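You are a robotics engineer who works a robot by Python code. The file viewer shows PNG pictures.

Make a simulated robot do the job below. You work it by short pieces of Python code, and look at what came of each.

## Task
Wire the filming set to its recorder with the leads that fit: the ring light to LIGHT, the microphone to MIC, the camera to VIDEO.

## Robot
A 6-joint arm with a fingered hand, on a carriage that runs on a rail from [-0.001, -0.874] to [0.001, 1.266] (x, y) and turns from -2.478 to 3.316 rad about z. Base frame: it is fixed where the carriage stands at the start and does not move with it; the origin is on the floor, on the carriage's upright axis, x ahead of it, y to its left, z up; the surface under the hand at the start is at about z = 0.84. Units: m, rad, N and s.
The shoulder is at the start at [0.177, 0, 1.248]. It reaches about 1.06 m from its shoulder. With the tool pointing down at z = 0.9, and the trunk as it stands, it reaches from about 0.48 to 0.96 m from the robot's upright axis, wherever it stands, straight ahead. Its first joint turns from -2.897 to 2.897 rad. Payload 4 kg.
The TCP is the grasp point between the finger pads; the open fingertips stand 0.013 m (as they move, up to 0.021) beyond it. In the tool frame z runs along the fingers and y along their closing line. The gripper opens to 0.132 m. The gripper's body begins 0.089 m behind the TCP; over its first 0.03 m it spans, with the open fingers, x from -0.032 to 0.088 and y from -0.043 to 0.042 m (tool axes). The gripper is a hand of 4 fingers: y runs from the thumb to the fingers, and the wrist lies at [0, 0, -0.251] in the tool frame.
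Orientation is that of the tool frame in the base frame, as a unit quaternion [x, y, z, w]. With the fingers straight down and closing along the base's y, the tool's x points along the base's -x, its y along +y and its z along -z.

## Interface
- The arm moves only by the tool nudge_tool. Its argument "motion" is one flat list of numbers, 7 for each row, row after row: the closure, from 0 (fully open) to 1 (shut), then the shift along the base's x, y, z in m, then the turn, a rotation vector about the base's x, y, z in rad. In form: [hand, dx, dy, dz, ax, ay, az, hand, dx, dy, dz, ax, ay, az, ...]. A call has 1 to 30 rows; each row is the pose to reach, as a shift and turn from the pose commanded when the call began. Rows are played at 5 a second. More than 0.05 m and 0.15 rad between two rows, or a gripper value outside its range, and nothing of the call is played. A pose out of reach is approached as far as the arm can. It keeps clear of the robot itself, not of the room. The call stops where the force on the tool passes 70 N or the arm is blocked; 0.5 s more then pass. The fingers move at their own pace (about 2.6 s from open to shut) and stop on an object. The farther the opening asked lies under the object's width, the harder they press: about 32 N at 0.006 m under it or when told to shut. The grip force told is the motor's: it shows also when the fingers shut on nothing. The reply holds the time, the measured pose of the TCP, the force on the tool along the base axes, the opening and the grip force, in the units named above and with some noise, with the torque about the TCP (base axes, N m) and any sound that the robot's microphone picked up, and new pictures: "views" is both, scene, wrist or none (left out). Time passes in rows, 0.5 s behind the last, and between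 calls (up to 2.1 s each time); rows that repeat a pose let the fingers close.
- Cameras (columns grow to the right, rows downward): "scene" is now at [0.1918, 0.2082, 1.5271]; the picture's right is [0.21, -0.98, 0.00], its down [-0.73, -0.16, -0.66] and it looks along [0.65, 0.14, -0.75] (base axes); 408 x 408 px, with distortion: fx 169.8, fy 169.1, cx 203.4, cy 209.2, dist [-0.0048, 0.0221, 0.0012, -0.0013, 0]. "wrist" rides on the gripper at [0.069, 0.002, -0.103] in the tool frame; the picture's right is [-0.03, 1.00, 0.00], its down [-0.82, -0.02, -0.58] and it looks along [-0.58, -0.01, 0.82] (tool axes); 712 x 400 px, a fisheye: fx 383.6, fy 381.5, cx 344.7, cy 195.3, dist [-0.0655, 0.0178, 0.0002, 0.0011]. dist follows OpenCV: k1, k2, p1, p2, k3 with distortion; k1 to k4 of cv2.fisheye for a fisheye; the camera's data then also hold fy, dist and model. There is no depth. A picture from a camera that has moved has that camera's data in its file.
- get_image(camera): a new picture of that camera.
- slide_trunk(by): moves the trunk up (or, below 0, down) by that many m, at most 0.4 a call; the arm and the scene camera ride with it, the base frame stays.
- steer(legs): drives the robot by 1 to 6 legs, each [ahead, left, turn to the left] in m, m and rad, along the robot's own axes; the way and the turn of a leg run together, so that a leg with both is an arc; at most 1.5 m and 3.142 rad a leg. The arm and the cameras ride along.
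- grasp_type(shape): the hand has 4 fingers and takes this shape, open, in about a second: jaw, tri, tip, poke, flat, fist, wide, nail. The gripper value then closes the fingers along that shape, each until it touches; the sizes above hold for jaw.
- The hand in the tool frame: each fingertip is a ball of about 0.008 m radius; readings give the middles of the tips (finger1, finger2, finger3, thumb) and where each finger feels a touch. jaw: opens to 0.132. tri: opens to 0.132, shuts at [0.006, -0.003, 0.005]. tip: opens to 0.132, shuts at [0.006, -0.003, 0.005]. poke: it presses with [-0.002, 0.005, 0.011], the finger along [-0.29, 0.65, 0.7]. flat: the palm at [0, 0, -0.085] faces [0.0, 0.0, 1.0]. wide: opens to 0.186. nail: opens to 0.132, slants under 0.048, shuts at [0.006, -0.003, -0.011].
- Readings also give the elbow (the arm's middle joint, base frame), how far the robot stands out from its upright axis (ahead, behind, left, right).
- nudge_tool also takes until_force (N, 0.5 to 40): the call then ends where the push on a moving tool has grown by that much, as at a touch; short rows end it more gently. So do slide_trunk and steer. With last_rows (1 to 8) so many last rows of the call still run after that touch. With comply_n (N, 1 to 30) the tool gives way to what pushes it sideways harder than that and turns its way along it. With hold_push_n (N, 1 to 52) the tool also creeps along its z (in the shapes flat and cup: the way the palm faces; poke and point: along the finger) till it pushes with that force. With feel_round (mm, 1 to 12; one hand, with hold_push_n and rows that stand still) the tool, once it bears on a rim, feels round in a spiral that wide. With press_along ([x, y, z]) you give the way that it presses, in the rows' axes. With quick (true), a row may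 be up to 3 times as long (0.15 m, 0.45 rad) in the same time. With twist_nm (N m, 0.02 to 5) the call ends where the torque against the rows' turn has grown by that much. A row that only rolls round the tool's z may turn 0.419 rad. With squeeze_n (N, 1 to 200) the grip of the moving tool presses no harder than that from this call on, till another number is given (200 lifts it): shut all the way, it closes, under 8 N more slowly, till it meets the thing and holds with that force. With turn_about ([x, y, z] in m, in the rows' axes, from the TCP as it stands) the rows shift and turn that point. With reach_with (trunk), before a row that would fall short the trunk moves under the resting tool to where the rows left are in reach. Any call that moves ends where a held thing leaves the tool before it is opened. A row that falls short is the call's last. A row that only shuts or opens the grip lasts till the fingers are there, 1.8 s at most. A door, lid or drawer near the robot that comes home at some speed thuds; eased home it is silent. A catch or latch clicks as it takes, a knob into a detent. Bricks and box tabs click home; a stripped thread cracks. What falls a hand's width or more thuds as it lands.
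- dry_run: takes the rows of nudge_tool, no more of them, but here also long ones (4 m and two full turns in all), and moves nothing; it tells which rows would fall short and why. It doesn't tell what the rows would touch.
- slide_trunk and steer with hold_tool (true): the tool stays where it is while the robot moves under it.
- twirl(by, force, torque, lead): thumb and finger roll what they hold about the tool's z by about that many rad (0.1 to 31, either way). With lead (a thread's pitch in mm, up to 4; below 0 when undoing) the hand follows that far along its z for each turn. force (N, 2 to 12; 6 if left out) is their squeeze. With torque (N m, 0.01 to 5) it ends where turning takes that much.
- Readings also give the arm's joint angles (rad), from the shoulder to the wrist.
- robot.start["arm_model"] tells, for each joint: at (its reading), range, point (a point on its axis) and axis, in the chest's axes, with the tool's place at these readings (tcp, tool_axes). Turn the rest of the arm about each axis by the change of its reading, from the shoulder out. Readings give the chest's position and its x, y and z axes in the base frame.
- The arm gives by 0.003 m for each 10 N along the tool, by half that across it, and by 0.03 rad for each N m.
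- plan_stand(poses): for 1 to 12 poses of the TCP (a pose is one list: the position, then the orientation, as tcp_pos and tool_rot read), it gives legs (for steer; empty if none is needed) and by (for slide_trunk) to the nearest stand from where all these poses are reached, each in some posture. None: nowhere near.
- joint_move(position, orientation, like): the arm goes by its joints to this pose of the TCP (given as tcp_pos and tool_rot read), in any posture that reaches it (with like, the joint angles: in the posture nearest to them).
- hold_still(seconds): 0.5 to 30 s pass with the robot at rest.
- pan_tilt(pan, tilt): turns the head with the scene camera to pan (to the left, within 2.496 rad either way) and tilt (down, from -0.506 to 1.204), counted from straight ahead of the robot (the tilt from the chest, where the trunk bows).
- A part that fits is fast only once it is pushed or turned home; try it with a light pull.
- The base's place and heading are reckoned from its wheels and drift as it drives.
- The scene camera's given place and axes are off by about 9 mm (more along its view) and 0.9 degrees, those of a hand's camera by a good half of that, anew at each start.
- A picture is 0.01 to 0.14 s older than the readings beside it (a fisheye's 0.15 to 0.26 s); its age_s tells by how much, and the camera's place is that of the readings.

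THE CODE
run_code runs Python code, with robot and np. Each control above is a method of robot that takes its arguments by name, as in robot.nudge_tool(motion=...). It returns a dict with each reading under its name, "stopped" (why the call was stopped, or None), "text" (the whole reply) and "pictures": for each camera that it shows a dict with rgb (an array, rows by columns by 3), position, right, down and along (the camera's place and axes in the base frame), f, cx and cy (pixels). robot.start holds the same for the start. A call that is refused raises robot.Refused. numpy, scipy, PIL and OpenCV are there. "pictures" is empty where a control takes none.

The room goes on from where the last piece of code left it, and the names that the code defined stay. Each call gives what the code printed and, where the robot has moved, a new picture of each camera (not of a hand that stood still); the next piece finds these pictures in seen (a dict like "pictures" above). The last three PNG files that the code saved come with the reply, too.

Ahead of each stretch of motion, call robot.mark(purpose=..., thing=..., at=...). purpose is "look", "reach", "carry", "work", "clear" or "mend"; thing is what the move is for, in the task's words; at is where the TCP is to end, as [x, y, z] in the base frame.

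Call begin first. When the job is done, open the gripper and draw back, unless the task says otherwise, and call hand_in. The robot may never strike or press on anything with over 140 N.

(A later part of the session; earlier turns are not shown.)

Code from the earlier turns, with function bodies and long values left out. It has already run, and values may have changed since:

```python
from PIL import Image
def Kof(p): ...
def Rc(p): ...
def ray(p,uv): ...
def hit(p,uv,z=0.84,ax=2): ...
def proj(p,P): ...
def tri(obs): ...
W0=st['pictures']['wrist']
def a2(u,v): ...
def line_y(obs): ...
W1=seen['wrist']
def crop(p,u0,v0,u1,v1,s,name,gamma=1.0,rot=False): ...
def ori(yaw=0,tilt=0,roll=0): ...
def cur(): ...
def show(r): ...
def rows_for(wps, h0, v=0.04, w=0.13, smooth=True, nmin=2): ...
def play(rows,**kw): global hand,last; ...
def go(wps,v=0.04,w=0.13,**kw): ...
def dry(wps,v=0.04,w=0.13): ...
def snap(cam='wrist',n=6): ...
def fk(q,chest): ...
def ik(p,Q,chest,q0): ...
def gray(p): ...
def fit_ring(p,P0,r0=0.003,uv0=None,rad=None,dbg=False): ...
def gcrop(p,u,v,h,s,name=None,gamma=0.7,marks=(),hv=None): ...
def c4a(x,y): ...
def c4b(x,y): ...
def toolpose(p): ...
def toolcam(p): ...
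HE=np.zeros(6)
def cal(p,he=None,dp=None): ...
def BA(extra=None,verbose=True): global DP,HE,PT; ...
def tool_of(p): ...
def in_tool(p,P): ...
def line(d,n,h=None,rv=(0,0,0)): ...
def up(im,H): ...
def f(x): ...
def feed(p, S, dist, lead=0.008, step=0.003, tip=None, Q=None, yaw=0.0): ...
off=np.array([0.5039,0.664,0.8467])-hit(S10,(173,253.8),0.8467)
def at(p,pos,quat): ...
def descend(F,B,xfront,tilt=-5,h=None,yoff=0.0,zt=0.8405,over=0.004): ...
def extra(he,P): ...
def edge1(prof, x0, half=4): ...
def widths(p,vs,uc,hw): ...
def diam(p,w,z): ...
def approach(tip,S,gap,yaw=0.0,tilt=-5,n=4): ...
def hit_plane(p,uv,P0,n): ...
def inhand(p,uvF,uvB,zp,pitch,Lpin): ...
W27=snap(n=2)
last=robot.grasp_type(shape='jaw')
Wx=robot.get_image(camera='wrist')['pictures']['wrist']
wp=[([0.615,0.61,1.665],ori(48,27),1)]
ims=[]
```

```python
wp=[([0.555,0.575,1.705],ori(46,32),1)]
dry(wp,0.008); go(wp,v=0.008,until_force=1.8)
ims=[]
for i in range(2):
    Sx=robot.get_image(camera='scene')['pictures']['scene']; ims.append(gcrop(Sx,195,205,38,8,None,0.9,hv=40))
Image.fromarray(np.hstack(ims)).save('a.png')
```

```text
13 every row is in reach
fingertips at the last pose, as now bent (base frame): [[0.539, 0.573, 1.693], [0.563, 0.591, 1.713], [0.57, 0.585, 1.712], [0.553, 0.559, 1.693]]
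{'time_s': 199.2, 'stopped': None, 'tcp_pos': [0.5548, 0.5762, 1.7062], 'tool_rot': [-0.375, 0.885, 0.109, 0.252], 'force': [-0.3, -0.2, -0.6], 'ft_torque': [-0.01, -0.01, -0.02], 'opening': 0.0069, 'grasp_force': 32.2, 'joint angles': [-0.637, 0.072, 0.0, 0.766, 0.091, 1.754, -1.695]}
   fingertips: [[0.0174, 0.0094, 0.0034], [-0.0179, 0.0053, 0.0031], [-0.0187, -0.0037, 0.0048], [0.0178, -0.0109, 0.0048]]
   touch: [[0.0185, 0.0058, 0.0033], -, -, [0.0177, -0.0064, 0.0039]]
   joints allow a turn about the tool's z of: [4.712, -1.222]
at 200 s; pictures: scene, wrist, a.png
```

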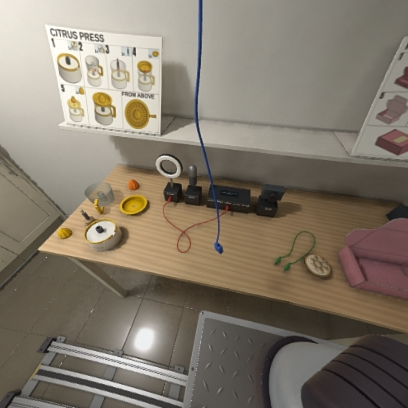

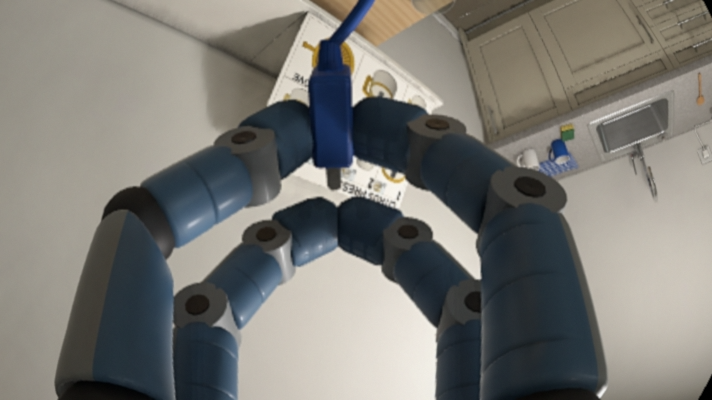

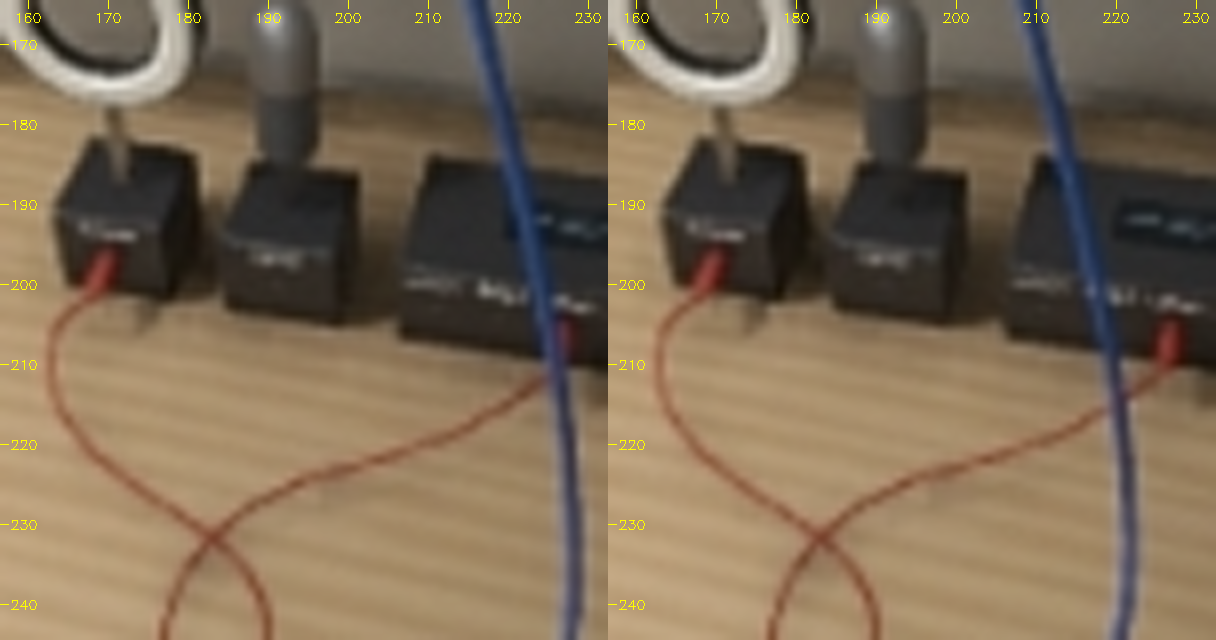

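```python
robot.mark(purpose='carry',thing='blue lead',at=[0.69,0.30,0.86])
wp=[([0.66,0.45,1.60],ori(20,16),1),([0.75,0.375,1.49],ori(0,4),1)]
dry(wp,0.02,0.1); go(wp,v=0.02,w=0.1)
ims=[]
for i in range(2):
    Sx=robot.get_image(camera='scene')['pictures']['scene']; ims.append(gcrop(Sx,245,215,38,8,None,0.9,hv=40))
Image.fromarray(np.hstack(ims)).save('a.png')
a=gcrop(W1,325,190,60,6,gamma=0.6);b=gcrop(W0,640,185,45,8,gamma=0.6);Image.fromarray(np.hstack([a,b])).save('b.png')
```

```text
20 every row is in reach
fingertips at the last pose, as now bent (base frame): [[0.733, 0.384, 1.484], [0.769, 0.379, 1.488], [0.769, 0.37, 1.487], [0.733, 0.363, 1.484]]
{'time_s': 205.6, 'stopped': None, 'tcp_pos': [0.7487, 0.3737, 1.4897], 'tool_rot': [-0.004, 0.999, 0.0, 0.033], 'force': [-0.3, 0.7, -0.1], 'ft_torque': [0.01, 0.01, 0.02], 'opening': 0.0069, 'grasp_force': 31.9, 'joint angles': [-0.161, 0.353, 0.0, 0.951, -0.01, 1.77, -1.419]}
   fingertips: [[0.0174, 0.0094, 0.0034], [-0.0179, 0.0053, 0.0031], [-0.0187, -0.0037, 0.0048], [0.0178, -0.0109, 0.0048]]
   touch: [[0.0173, 0.0059, 0.0037], -, -, [0.018, -0.0062, 0.0042]]
   joints allow a turn about the tool's z of: [4.363, -1.571]
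at 207 s; pictures: scene, wrist, a.png, b.png
```

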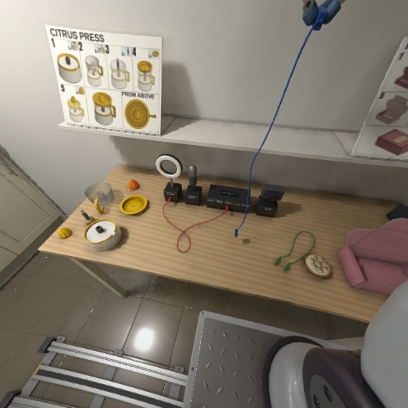

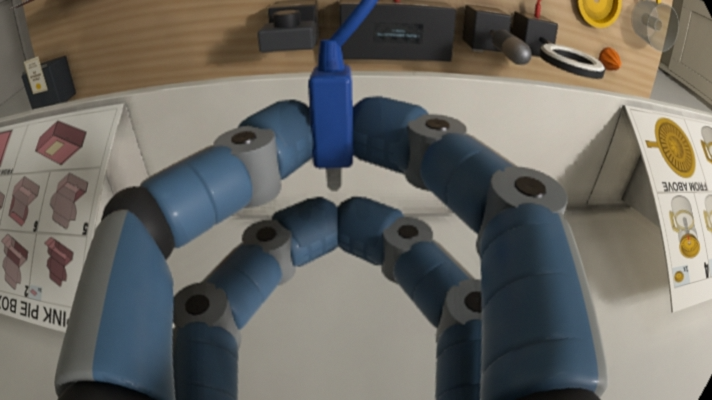

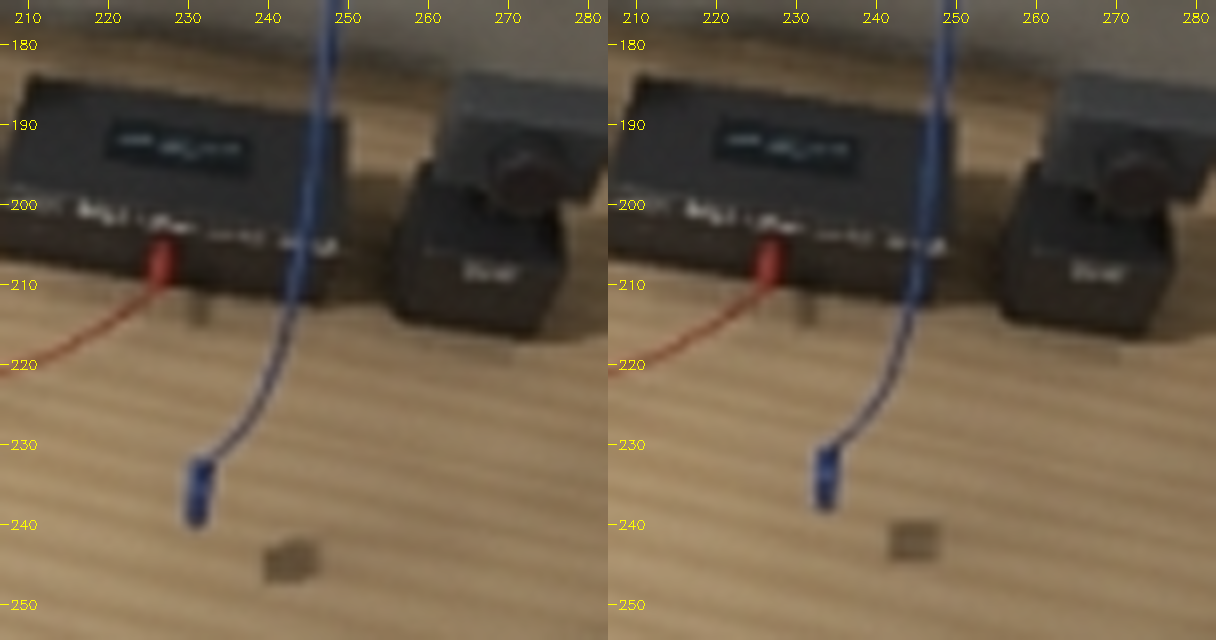

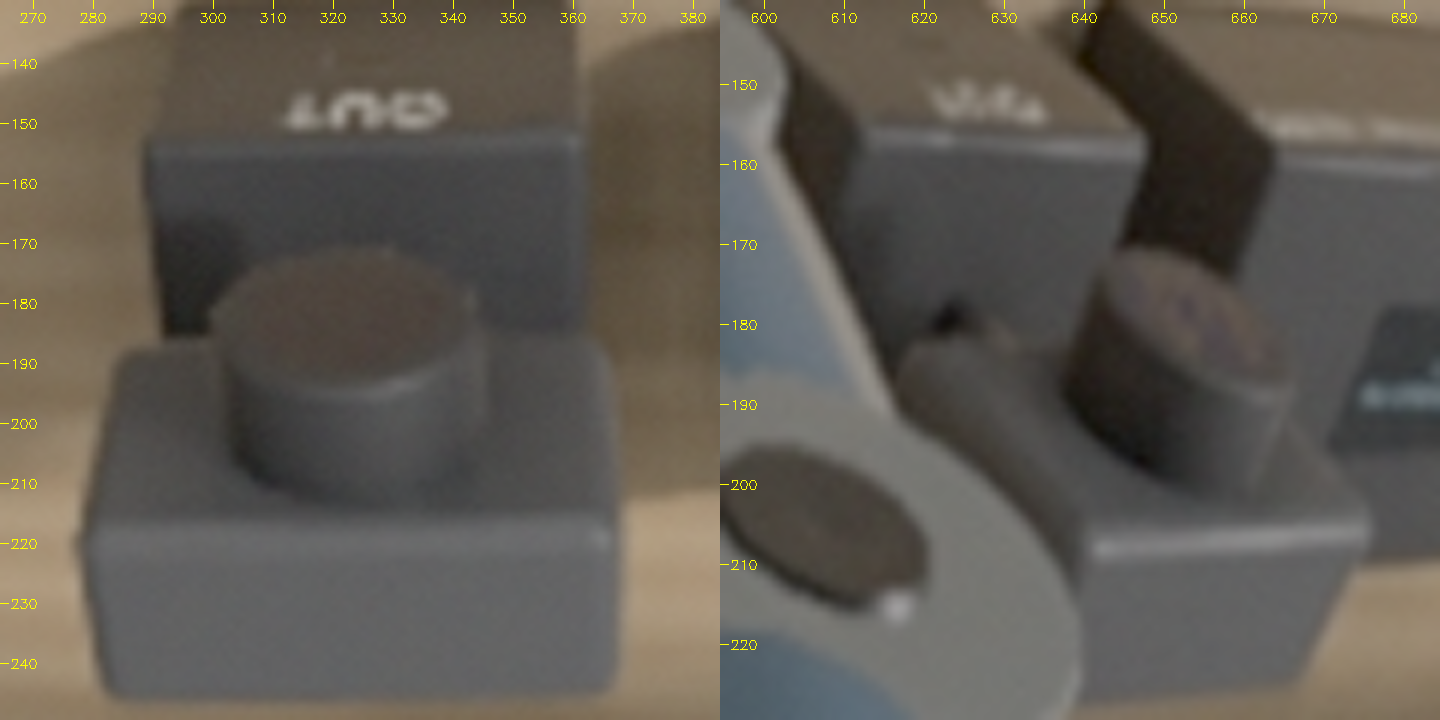

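```python
c0=cal(W0);c1=cal(W1,HE,DP['W1'])
for nm,a,b in [('lens',(321.5,182.3),(654,179.5)),('bodyR',(279,218),(640,208)),('bodyL',(367,216),(675.5,205.5)),('baseR',(288.5,153.5),(611.5,156)),('baseL',(362,152.5),(648,158))]: print(nm,tri([(c1,a),(c0,b)]))
print('A',hit(Sx,(233.5,238.5),0.88)+off, 'LIGHT plug check',hit(Sx,(227,204),0.877)+off)
print('mic top',tri([(c1,(644,243)),(cal(W0),(700,250))]) if 0 else '', hit(c1,(644,242),0.828,0), hit(c1,(642,255.5),0.828,0))
```

```text
lens (array([0.7924, 0.286 , 0.9654]), [array([-0. , -0.1]), array([0. , 0.1])])
bodyR (array([0.8161, 0.2442, 0.9933]), [array([0., 1.]), array([-0. , -0.8])])
bodyL (array([0.8168, 0.3299, 0.9919]), [array([0. , 1.2]), array([-0. , -0.8])])
baseR (array([0.7934, 0.2446, 0.9023]), [array([0. , 0.3]), array([ 0. , -0.2])])
baseL (array([0.7933, 0.3281, 0.904 ]), [array([0., 0.]), array([ 0., -0.])])
A [0.6087 0.4279 0.88  ] LIGHT plug check [0.8053 0.4786 0.877 ]
mic top  [0.828  0.654  1.0447] [0.828  0.6347 1.0653]
at 207 s; pictures: none, as the robot has not moved
```

```python
wp=[([0.755,0.43,1.475],ori(88,2),1)]
dry(wp,0.02,0.1); go(wp,v=0.02,w=0.1)
ims=[]
for i in range(2):
    Sx=robot.get_image(camera='scene')['pictures']['scene']; ims.append(gcrop(Sx,262,225,38,8,None,0.9,hv=40))
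Image.fromarray(np.hstack(ims)).save('a.png')
```

```text
18 every row is in reach
fingertips at the last pose, as now bent (base frame): [[0.746, 0.413, 1.47], [0.752, 0.449, 1.472], [0.761, 0.448, 1.471], [0.766, 0.412, 1.47]]
{'time_s': 213.6, 'stopped': None, 'tcp_pos': [0.7578, 0.4303, 1.4752], 'tool_rot': [-0.694, 0.72, 0.014, 0.015], 'force': [-0.6, -0.3, -0.3], 'ft_torque': [-0.04, 0.0, -0.02], 'opening': 0.0073, 'grasp_force': 32.0, 'joint angles': [-0.234, 0.445, 0.0, 0.846, 0.04, 1.84, -2.859]}
   fingertips: [[0.0174, 0.0094, 0.0034], [-0.0179, 0.0053, 0.0031], [-0.0187, -0.0037, 0.0048], [0.0181, -0.0105, 0.0041]]
   touch: [[0.0182, 0.0057, 0.0039], -, -, [0.0179, -0.0064, 0.0036]]
   joints allow a turn about the tool's z of: [5.76, 0.0]
at 215 s; pictures: scene, wrist, a.png
```

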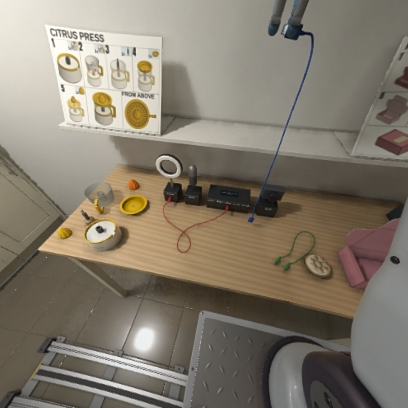

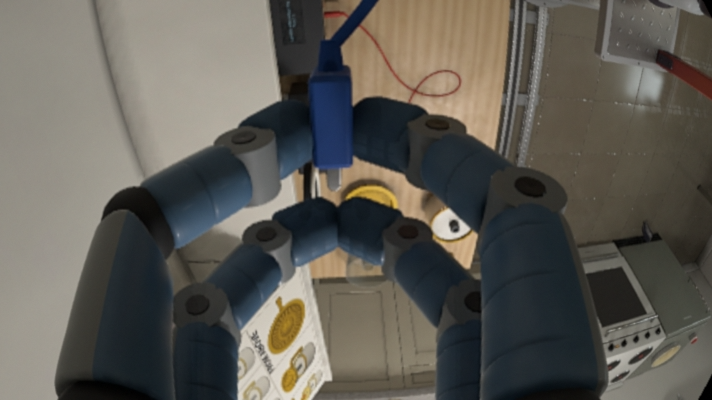

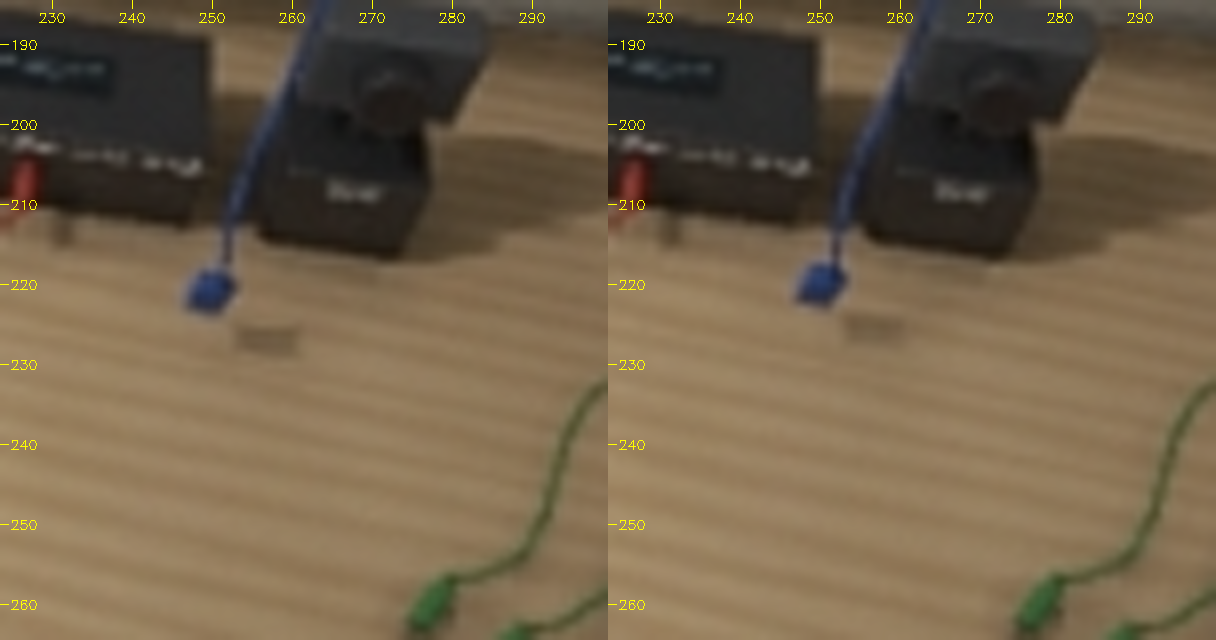

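```python
wp=[([0.76,0.378,1.45],ori(80,1),1),([0.745,0.372,1.433],ori(79,0),1),([0.66,0.367,1.40],ori(77),1),([0.58,0.367,1.29],ori(70),1)]
dry(wp,0.018,0.1); go(wp,v=0.018,w=0.1)
Sx=snap('scene',2); gcrop(Sx,262,235,45,11,'a.png',0.9,hv=42)
```

```text
20 every row is in reach
fingertips at the last pose, as now bent (base frame): [[0.563, 0.354, 1.286], [0.58, 0.386, 1.286], [0.589, 0.383, 1.285], [0.583, 0.346, 1.286]]
{'time_s': 221.9, 'stopped': None, 'tcp_pos': [0.5791, 0.3656, 1.2895], 'tool_rot': [-0.574, 0.819, -0.002, -0.001], 'force': [-0.8, 0.5, -0.1], 'ft_torque': [0.01, -0.01, 0.03], 'opening': 0.0074, 'grasp_force': 31.4, 'joint angles': [-0.209, -0.051, 0.0, 2.004, -0.007, 1.185, -2.581]}
   fingertips: [[0.0174, 0.0094, 0.0034], [-0.0179, 0.0053, 0.0031], [-0.0187, -0.0037, 0.0048], [0.0173, -0.0106, 0.0037]]
   touch: [[0.0184, 0.0053, 0.0032], -, -, [0.0187, -0.006, 0.0039]]
   joints allow a turn about the tool's z of: [5.585, -0.349]
at 223 s; pictures: scene, wrist, a.png
```

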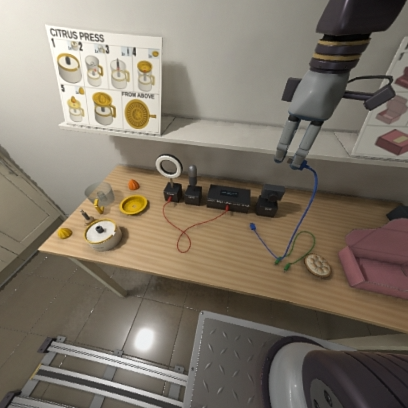

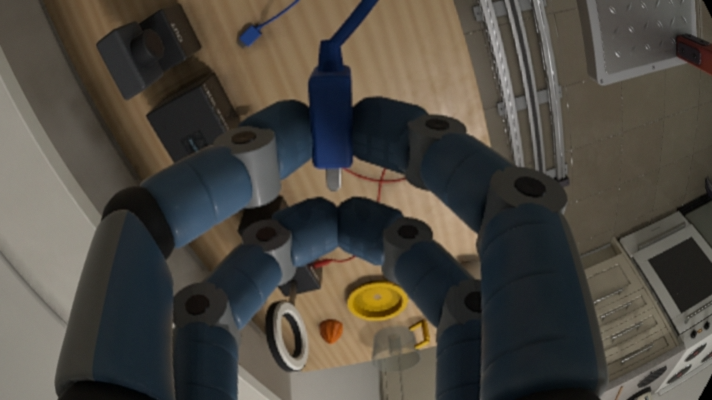

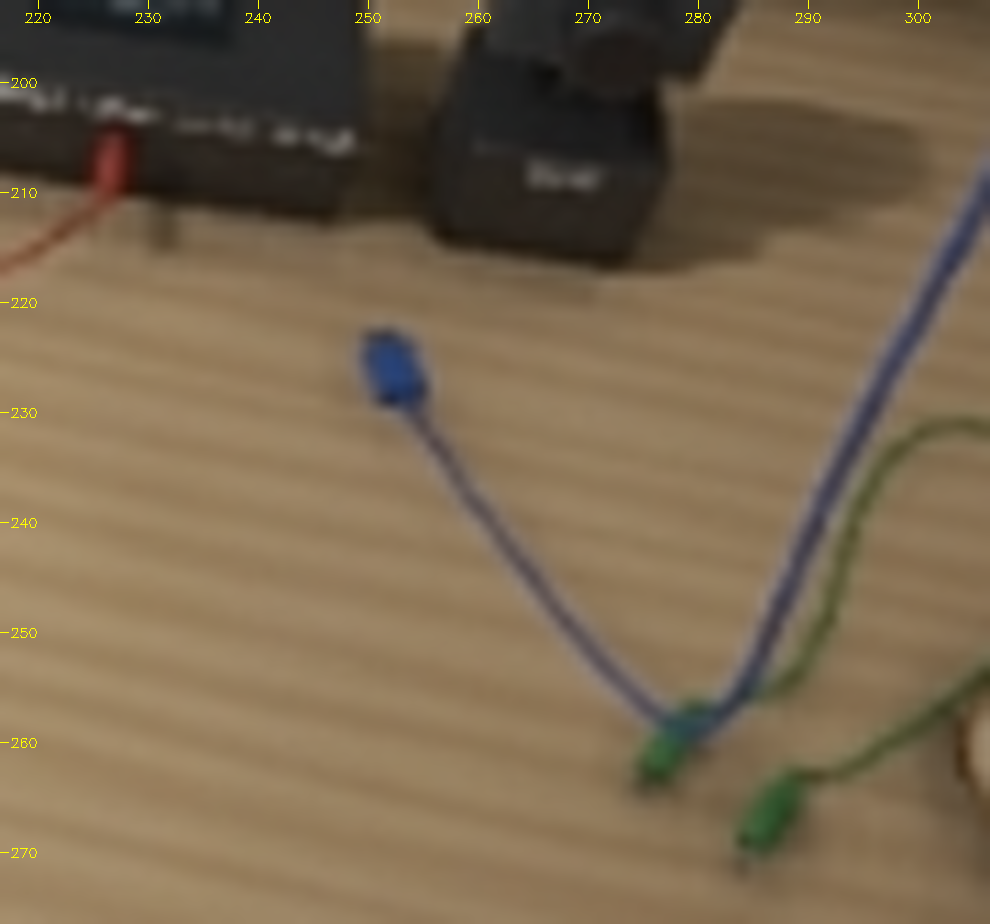

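```python
wp=[([0.56,0.455,1.20],ori(45),1),([0.60,0.49,1.08],ori(15),1),([0.675,0.445,0.925],ori(0),1),([0.69,0.432,0.873],ori(0),1)]
dry(wp,0.026,0.12); go(wp,v=0.026,w=0.12)
play(line([0,0,-0.017],7),until_force=1.8)
Sx=snap('scene',2); gcrop(Sx,252,235,45,11,'a.png',0.9,hv=42)
```

```text
21 every row is in reach
fingertips at the last pose, as now bent (base frame): [[0.672, 0.444, 0.869], [0.708, 0.438, 0.87], [0.708, 0.429, 0.869], [0.672, 0.423, 0.869]]
{'time_s': 227.2, 'stopped': None, 'tcp_pos': [0.689, 0.4328, 0.8724], 'tool_rot': [0.002, 1.0, -0.002, 0.0], 'force': [-0.5, 0.1, -1.1], 'ft_torque': [0.02, 0.01, -0.03], 'opening': 0.0074, 'grasp_force': 32.1, 'joint angles': [-0.291, 0.855, 0.0, 1.955, -0.007, 0.333, -1.267]}
   fingertips: [[0.0174, 0.0094, 0.0034], [-0.0179, 0.0053, 0.0031], [-0.0187, -0.0037, 0.0048], [0.0173, -0.0106, 0.0037]]
   touch: [[0.0184, 0.0054, 0.0037], -, -, [0.0175, -0.006, 0.0041]]
   joints allow a turn about the tool's z of: [4.189, -1.745]
{'time_s': 228.9, 'stopped': None, 'tcp_pos': [0.6911, 0.4341, 0.8565], 'tool_rot': [0.002, 1.0, -0.002, 0.0], 'force': [-0.1, -0.2, 0.2], 'ft_torque': [-0.02, 0.02, 0.0], 'opening': 0.0074, 'grasp_force': 31.4, 'joint angles': [-0.291, 0.892, 0.0, 1.939, -0.009, 0.312, -1.265]}
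   fingertips: [[0.0174, 0.0094, 0.0034], [-0.0179, 0.0053, 0.0031], [-0.0187, -0.0037, 0.0048], [0.0177, -0.0101, 0.005]]
   touch: [[0.0184, 0.0058, 0.0038], -, -, [0.0182, -0.0058, 0.0037]]
   joints allow a turn about the tool's z of: [4.189, -1.745]
at 229 s; pictures: scene, wrist, a.png
```

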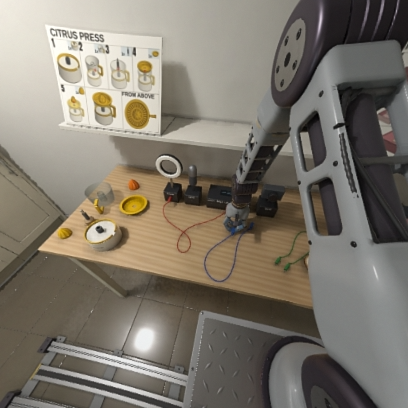

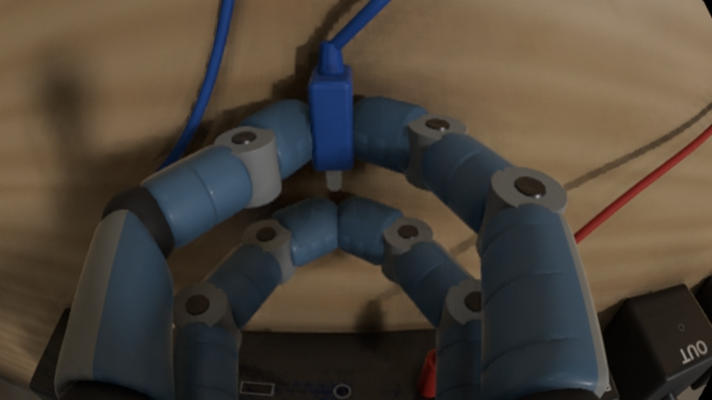

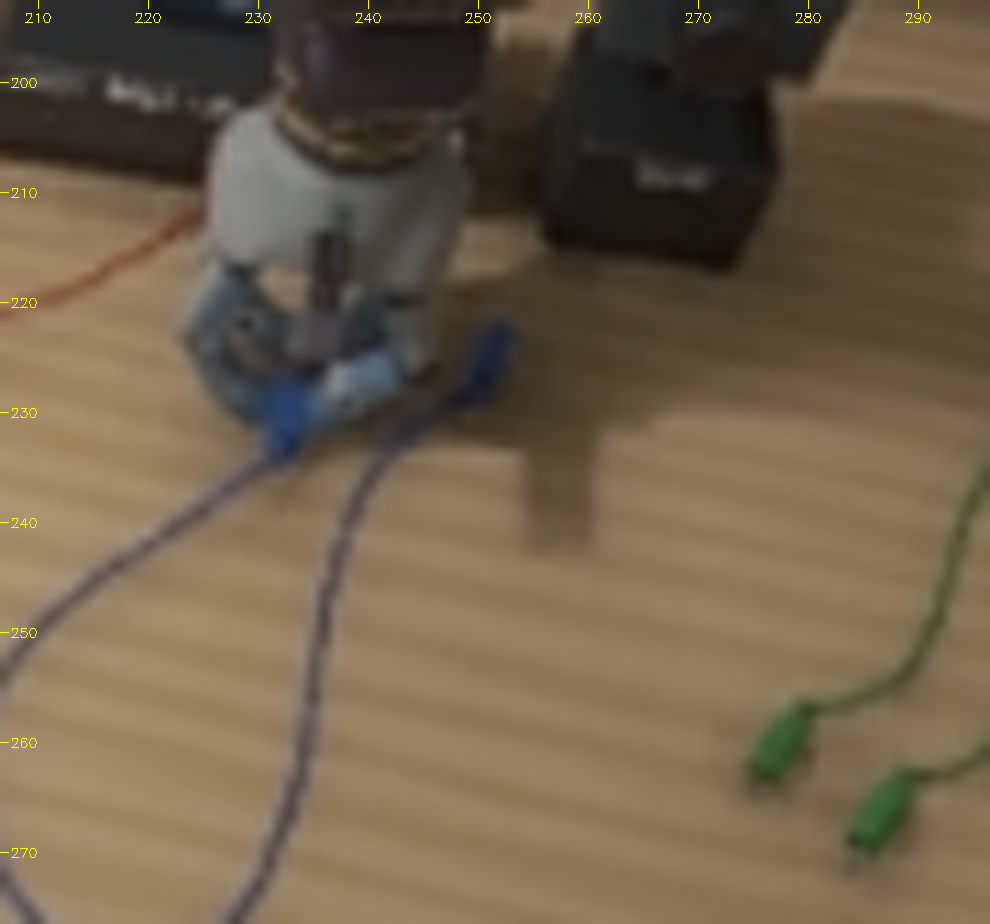

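```python
robot.mark(purpose='work',thing='blue plug, tip it onto its flat side',at=[0.691,0.397,0.866])
play([[0.79,0,0,0,0,0,0]])
play([[0.79,0,y,z,0,0,0] for y,z in [(-0.003,0.003),(-0.008,0.0045),(-0.0135,0.0085),(-0.018,0.010),(-0.0225,0.011),(-0.0265,0.011),(-0.0305,0.0105),(-0.034,0.0098),(-0.037,0.009)]],views='wrist')
gcrop(last['pictures']['wrist'],360,130,110,5,'a.png',0.7)
robot.mark(purpose='clear',thing='blue plug',at=[0.685,0.385,0.93])
go([([0.688,0.395,0.89],ori(0),0.79),([0.68,0.385,0.93],ori(0),0.79)],v=0.02)
W30=snap(n=2);P30=last; crop(W30,150,0,550,260,3,'b.png',0.6)
```

```text
{'time_s': 230.7, 'stopped': None, 'tcp_pos': [0.6893, 0.4326, 0.8555], 'tool_rot': [0.002, 1.0, -0.002, 0.0], 'force': [0.0, 0.7, -0.6], 'ft_torque': [0.0, -0.02, 0.0], 'opening': 0.0286, 'grasp_force': 0.0, 'joint angles': [-0.291, 0.894, 0.0, 1.939, -0.009, 0.311, -1.265]}
   mean force: [-0.02, 0.13, 0.59]
   fingertips: [[0.0177, 0.0219, 0.0052], [-0.018, 0.0214, 0.0049], [-0.018, -0.0207, 0.0052], [0.0174, -0.0219, 0.0046]]
   joints allow a turn about the tool's z of: [4.189, -1.745]
{'time_s': 233.0, 'stopped': None, 'tcp_pos': [0.6909, 0.397, 0.8676], 'tool_rot': [0.001, 1.0, 0.0, -0.001], 'force': [-0.6, 1.2, 4.7], 'ft_torque': [0.11, 0.04, -0.03], 'opening': 0.0282, 'grasp_force': 0.1, 'joint angles': [-0.22, 0.862, 0.0, 1.976, 0.002, 0.305, -1.347]}
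   fingertips: [[0.0177, 0.0219, 0.0052], [-0.018, 0.0214, 0.0049], [-0.0182, -0.022, 0.0048], [0.0174, -0.0219, 0.0046]]
   touch: [[0.0182, 0.0199, 0.0139], -, -, -]
   joints allow a turn about the tool's z of: [4.363, -1.571]
{'time_s': 234.5, 'stopped': None, 'tcp_pos': [0.6795, 0.3844, 0.928], 'tool_rot': [0.002, 1.0, -0.002, 0.0], 'force': [0.5, -1.0, 0.2], 'ft_torque': [-0.01, 0.0, 0.0], 'opening': 0.0276, 'grasp_force': 0.0, 'joint angles': [-0.201, 0.714, 0.0, 2.046, -0.007, 0.384, -1.358]}
   fingertips: [[0.0177, 0.0219, 0.0052], [-0.018, 0.0214, 0.0049], [-0.0182, -0.022, 0.0048], [0.0174, -0.0219, 0.0046]]
   joints allow a turn about the tool's z of: [4.363, -1.571]
at 234 s; pictures: scene, wrist, a.png, b.png
```

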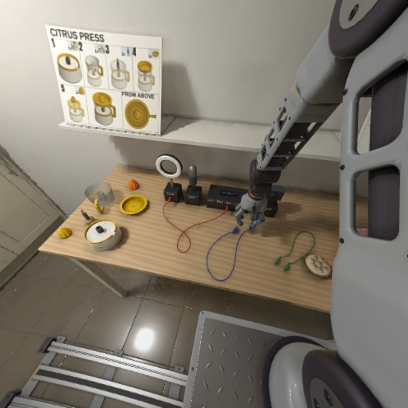

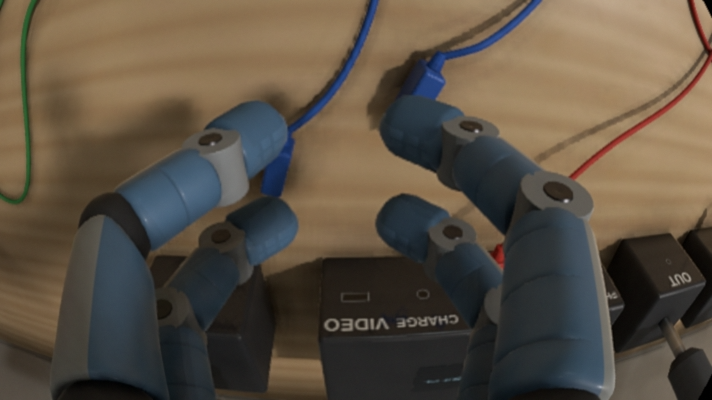

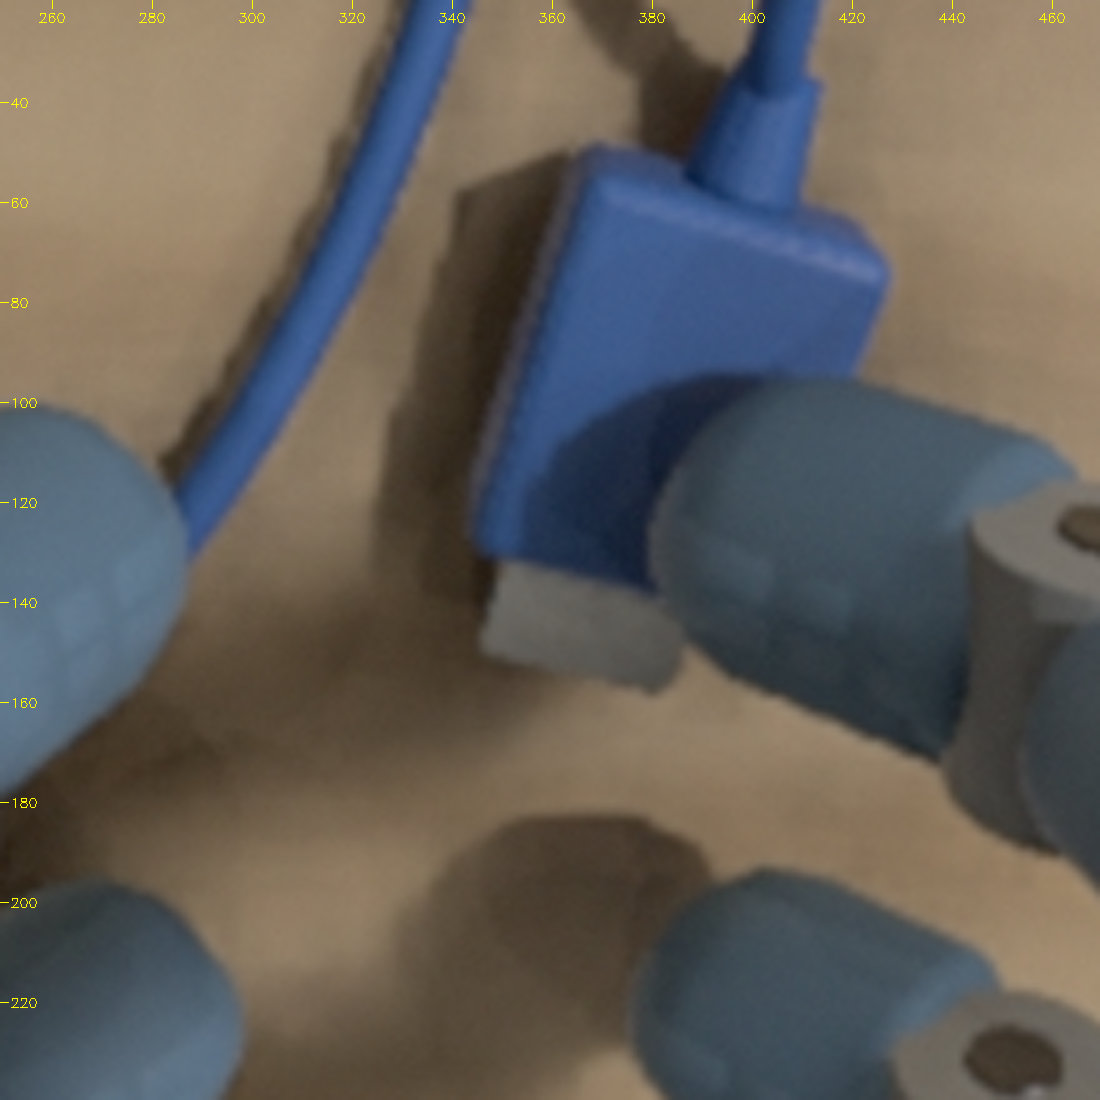

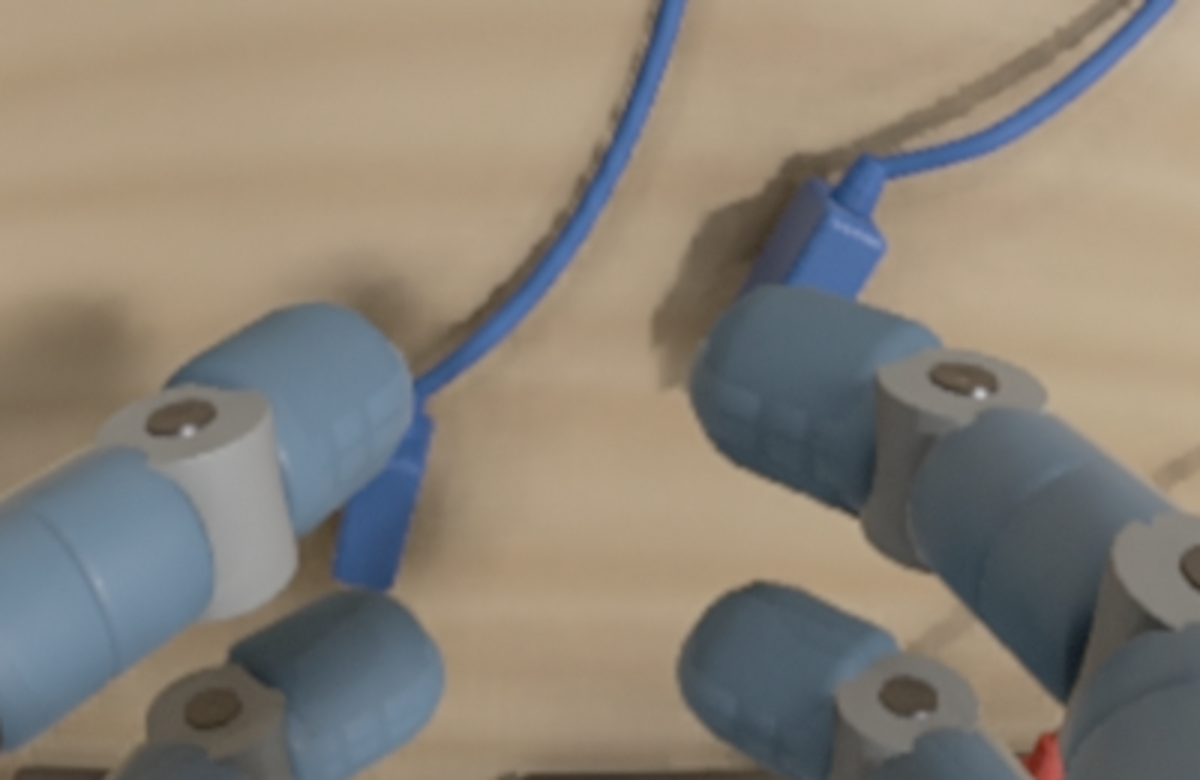

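```python
robot.mark(purpose='reach',thing='green lead, plug for MIC',at=[0.585,0.225,0.90])
last=robot.steer(legs=[[0,0.30,0]],hold_tool=True); show(last); print(last['chest position'])
last=robot.grasp_type(shape='nail'); hand=0.0
g1=np.array([0.5402,0.2457,0]); axg=np.array([np.cos(np.radians(148)),np.sin(np.radians(148)),0]); Qg=ori(-212)
G=g1-axg*(0.014+0.022+0.018)+Qg.apply([0,-0.011,0]); G[2]=0.895; print(G)
wp=[([0.66,0.33,0.955],ori(-70),0.25),([0.62,0.265,0.95],ori(-150),0.5),(G,Qg,0.62)]
dry(wp,0.035,0.145)
```

```text
{'time_s': 240.9, 'stopped': None, 'tcp_pos': [0.6799, 0.3874, 0.9282], 'tool_rot': [0.0, 1.0, -0.002, 0.0], 'force': [0.1, 0.4, 0.4], 'ft_torque': [-0.03, -0.04, -0.01], 'opening': 0.0276, 'grasp_force': 0.0, 'joint angles': [0.403, 0.75, 0.0, 1.944, -0.007, 0.447, -1.963]}
   fingertips: [[0.0177, 0.0219, 0.0052], [-0.018, 0.0214, 0.0049], [-0.0182, -0.022, 0.0048], [0.0174, -0.0219, 0.0046]]
[0.2036, 0.5877, 1.2185]
[0.5918 0.2264 0.895 ]
28 every row is in reach
fingertips at the last pose, as now bent (base frame): [[0.569, 0.154, 0.889], [0.538, 0.172, 0.89], [0.615, 0.297, 0.888], [0.647, 0.28, 0.89]]
at 242 s; pictures: scene, wrist
```

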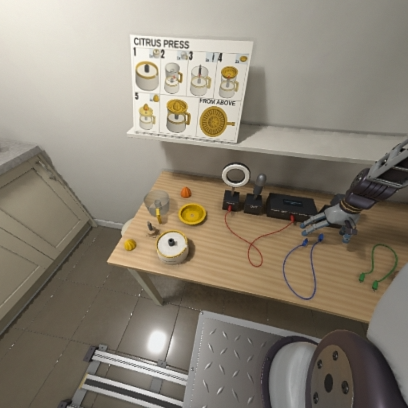

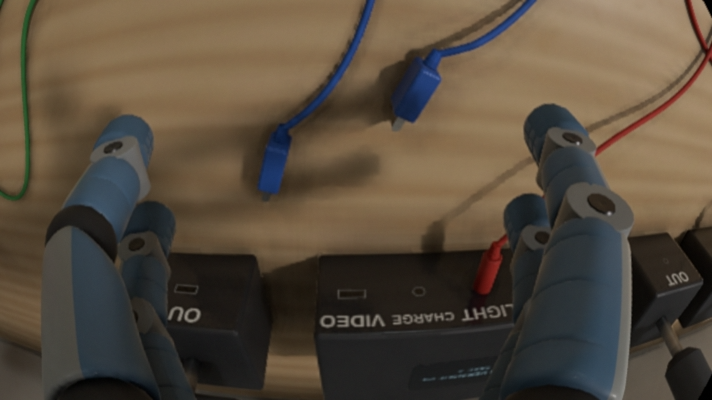

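```python
W31=seen['wrist']; P31=last
go(wp,0.035,0.145)
W32=snap(n=2); P32=last; gcrop(W32,350,150,130,4,'a.png',0.7,hv=110)
```

```text
{'time_s': 248.0, 'stopped': None, 'tcp_pos': [0.5917, 0.2267, 0.8947], 'tool_rot': [0.961, -0.275, 0.0, 0.001], 'force': [-0.2, 0.1, 1.0], 'ft_torque': [-0.02, 0.03, -0.02], 'opening': 0.0352, 'grasp_force': 0.2, 'joint angles': [0.756, 0.834, 0.0, 1.89, -0.003, 0.417, 1.384]}
   fingertips: [[0.018, 0.0268, -0.0101], [-0.0179, 0.0271, -0.0091], [-0.0173, -0.0268, -0.0102], [0.0178, -0.0286, -0.0084]]
   joints allow a turn about the tool's z of: [1.571, -4.363]
at 248 s; pictures: scene, wrist, a.png
```

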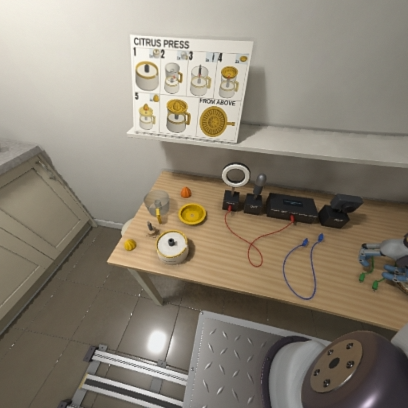

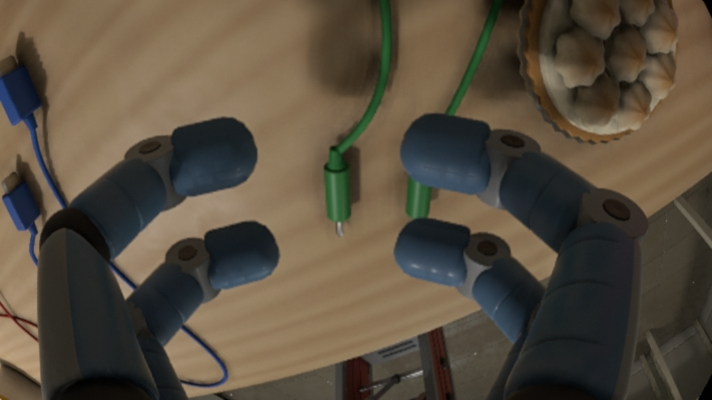

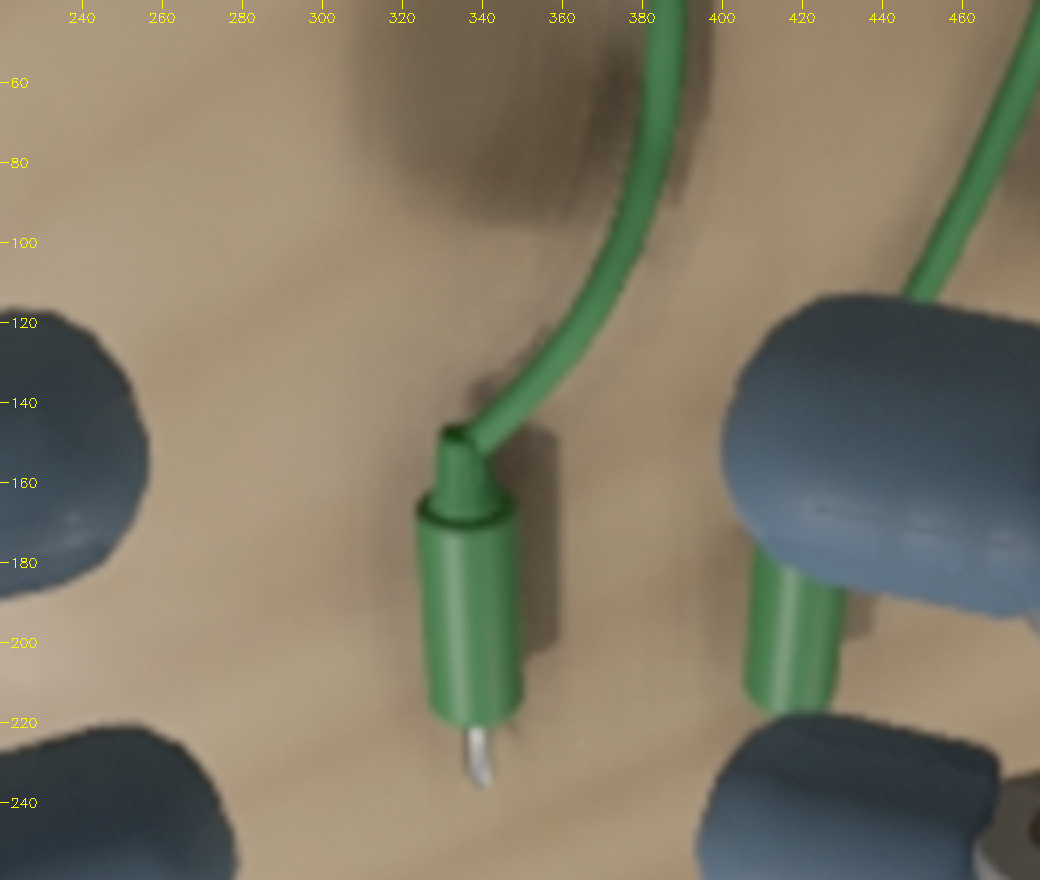

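```python
T=cal(toolcam(W32))
for nm,uv,x in [('DIP R',(513,141),0.0265),('DIP L',(150,147),0.0265),('fDIP R',(487,247),-0.0095),('fDIP L',(187,252),-0.0095)]: print(nm,hit(T,uv,x,0))
T=cal(toolcam(W27))
for nm,uv,x in [('DIP R',(429,132),0.0265),('DIP L',(219,142),0.0265),('fDIP R',(441,244),-0.0095),('fDIP L',(232,247),-0.0095)]: print('shut',nm,hit(T,uv,x,0))
c=cal(at(W32,P32['tcp_pos'],P32['tool_rot']))
F=hit(c,(338.5,214),0.8457);B=hit(c,(336.3,166.5),0.8457);Tp=hit(c,(340,236.5),0.8457);F2=hit(c,(417,211),0.8457)
print(F,B,np.linalg.norm(F-B),np.linalg.norm(Tp-F),np.degrees(np.arctan2(*(F-B)[1::-1])),np.linalg.norm(F2-F))
print(diam(at(W32,P32['tcp_pos'],P32['tool_rot']),widths(W32,range(176,210,6),337.3,12),0.8457))
```

```text
DIP R [ 0.0265  0.0465 -0.0179]
DIP L [ 0.0265 -0.0485 -0.0166]
fDIP R [-0.0095  0.0463 -0.0182]
fDIP L [-0.0095 -0.0461 -0.0187]
shut DIP R [ 0.0265  0.0247 -0.0138]
shut DIP L [ 0.0265 -0.0278 -0.0165]
shut fDIP R [-0.0095  0.0319 -0.0158]
shut fDIP L [-0.0095 -0.0315 -0.0159]
[0.5522 0.2522 0.8457] [0.5752 0.2381 0.8457] 0.0269132848320348 0.01460263928885987 148.43592177972596 0.03856723788880105
[11.1608  9.9369  9.4943  9.5547  9.6251 11.8847]
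at 248 s; pictures: none, as the robot has not moved
```

```python
ax=(F-B)/np.linalg.norm(F-B); yaw=np.degrees(np.arctan2(ax[1],ax[0]))-360; Qn=ori(yaw,-3); ey=Qn.apply([0,1,0])
G=F-0.018*ax-Qn.apply([-0.018,0,-0.008]); G[2]=0.8432; print(G)
robot.mark(purpose='reach',thing='green lead, plug for MIC',at=list(G-0.018*ey))
go([(G+[0,0,0.018],Qn,0.85),(G+[0,0,0.003],Qn,0.85)],v=0.014)
p,Q=cur(); d=G-p
play([[0.85,*(d+ey*y+[0,0,z]),0,0,0] for y,z in [(-0.001,0.001),(-0.004,0),(-0.009,0),(-0.014,0),(-0.019,0),(-0.0225,-0.001),(-0.0205,-0.003),(-0.019,-0.005),(-0.019,-0.007),(-0.019,-0.009)]],until_force=3)
Wd=snap(n=1); gcrop(Wd,370,230,130,4,'a.png',0.7,hv=110)
```

```text
[0.5832 0.2332 0.8432]
{'time_s': 249.8, 'stopped': None, 'tcp_pos': [0.5841, 0.2322, 0.8469], 'tool_rot': [0.962, -0.271, 0.023, 0.007], 'force': [-0.3, 0.0, -0.3], 'ft_torque': [-0.02, 0.05, -0.03], 'opening': 0.0202, 'grasp_force': 0.1, 'joint angles': [0.763, 0.913, 0.0, 1.932, 0.042, 0.248, 1.323]}
   fingertips: [[0.0178, 0.0154, -0.0118], [-0.0175, 0.0147, -0.0116], [-0.0181, -0.0148, -0.0116], [0.0182, -0.0189, -0.0117]]
   joints allow a turn about the tool's z of: [1.745, -4.363]
{'time_s': 252.3, 'stopped': "stopped in row 10: the force on the tool changed by as much as was asked; the commanded pose now lies on the row's line, as far along as the tool got", 'tcp_pos': [0.5927, 0.25, 0.8383], 'tool_rot': [0.962, -0.271, 0.025, 0.007], 'force': [0.1, -0.2, 1.9], 'ft_torque': [-0.07, 0.02, 0.02], 'opening': 0.0203, 'grasp_force': 0.1, 'joint angles': [0.724, 0.929, 0.0, 1.941, 0.033, 0.223, 1.368]}
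   fingertips: [[0.0182, 0.0171, -0.0119], [-0.0178, 0.0181, -0.0114], [-0.0183, -0.018, -0.0108], [0.0184, -0.0186, -0.0109]]
   joints allow a turn about the tool's z of: [1.571, -4.363]
   stopped in row 10: the force on the tool changed by as much as was asked; the commanded pose now lies on the row's line, as far along as the tool got
at 252 s; pictures: scene, wrist, a.png
```

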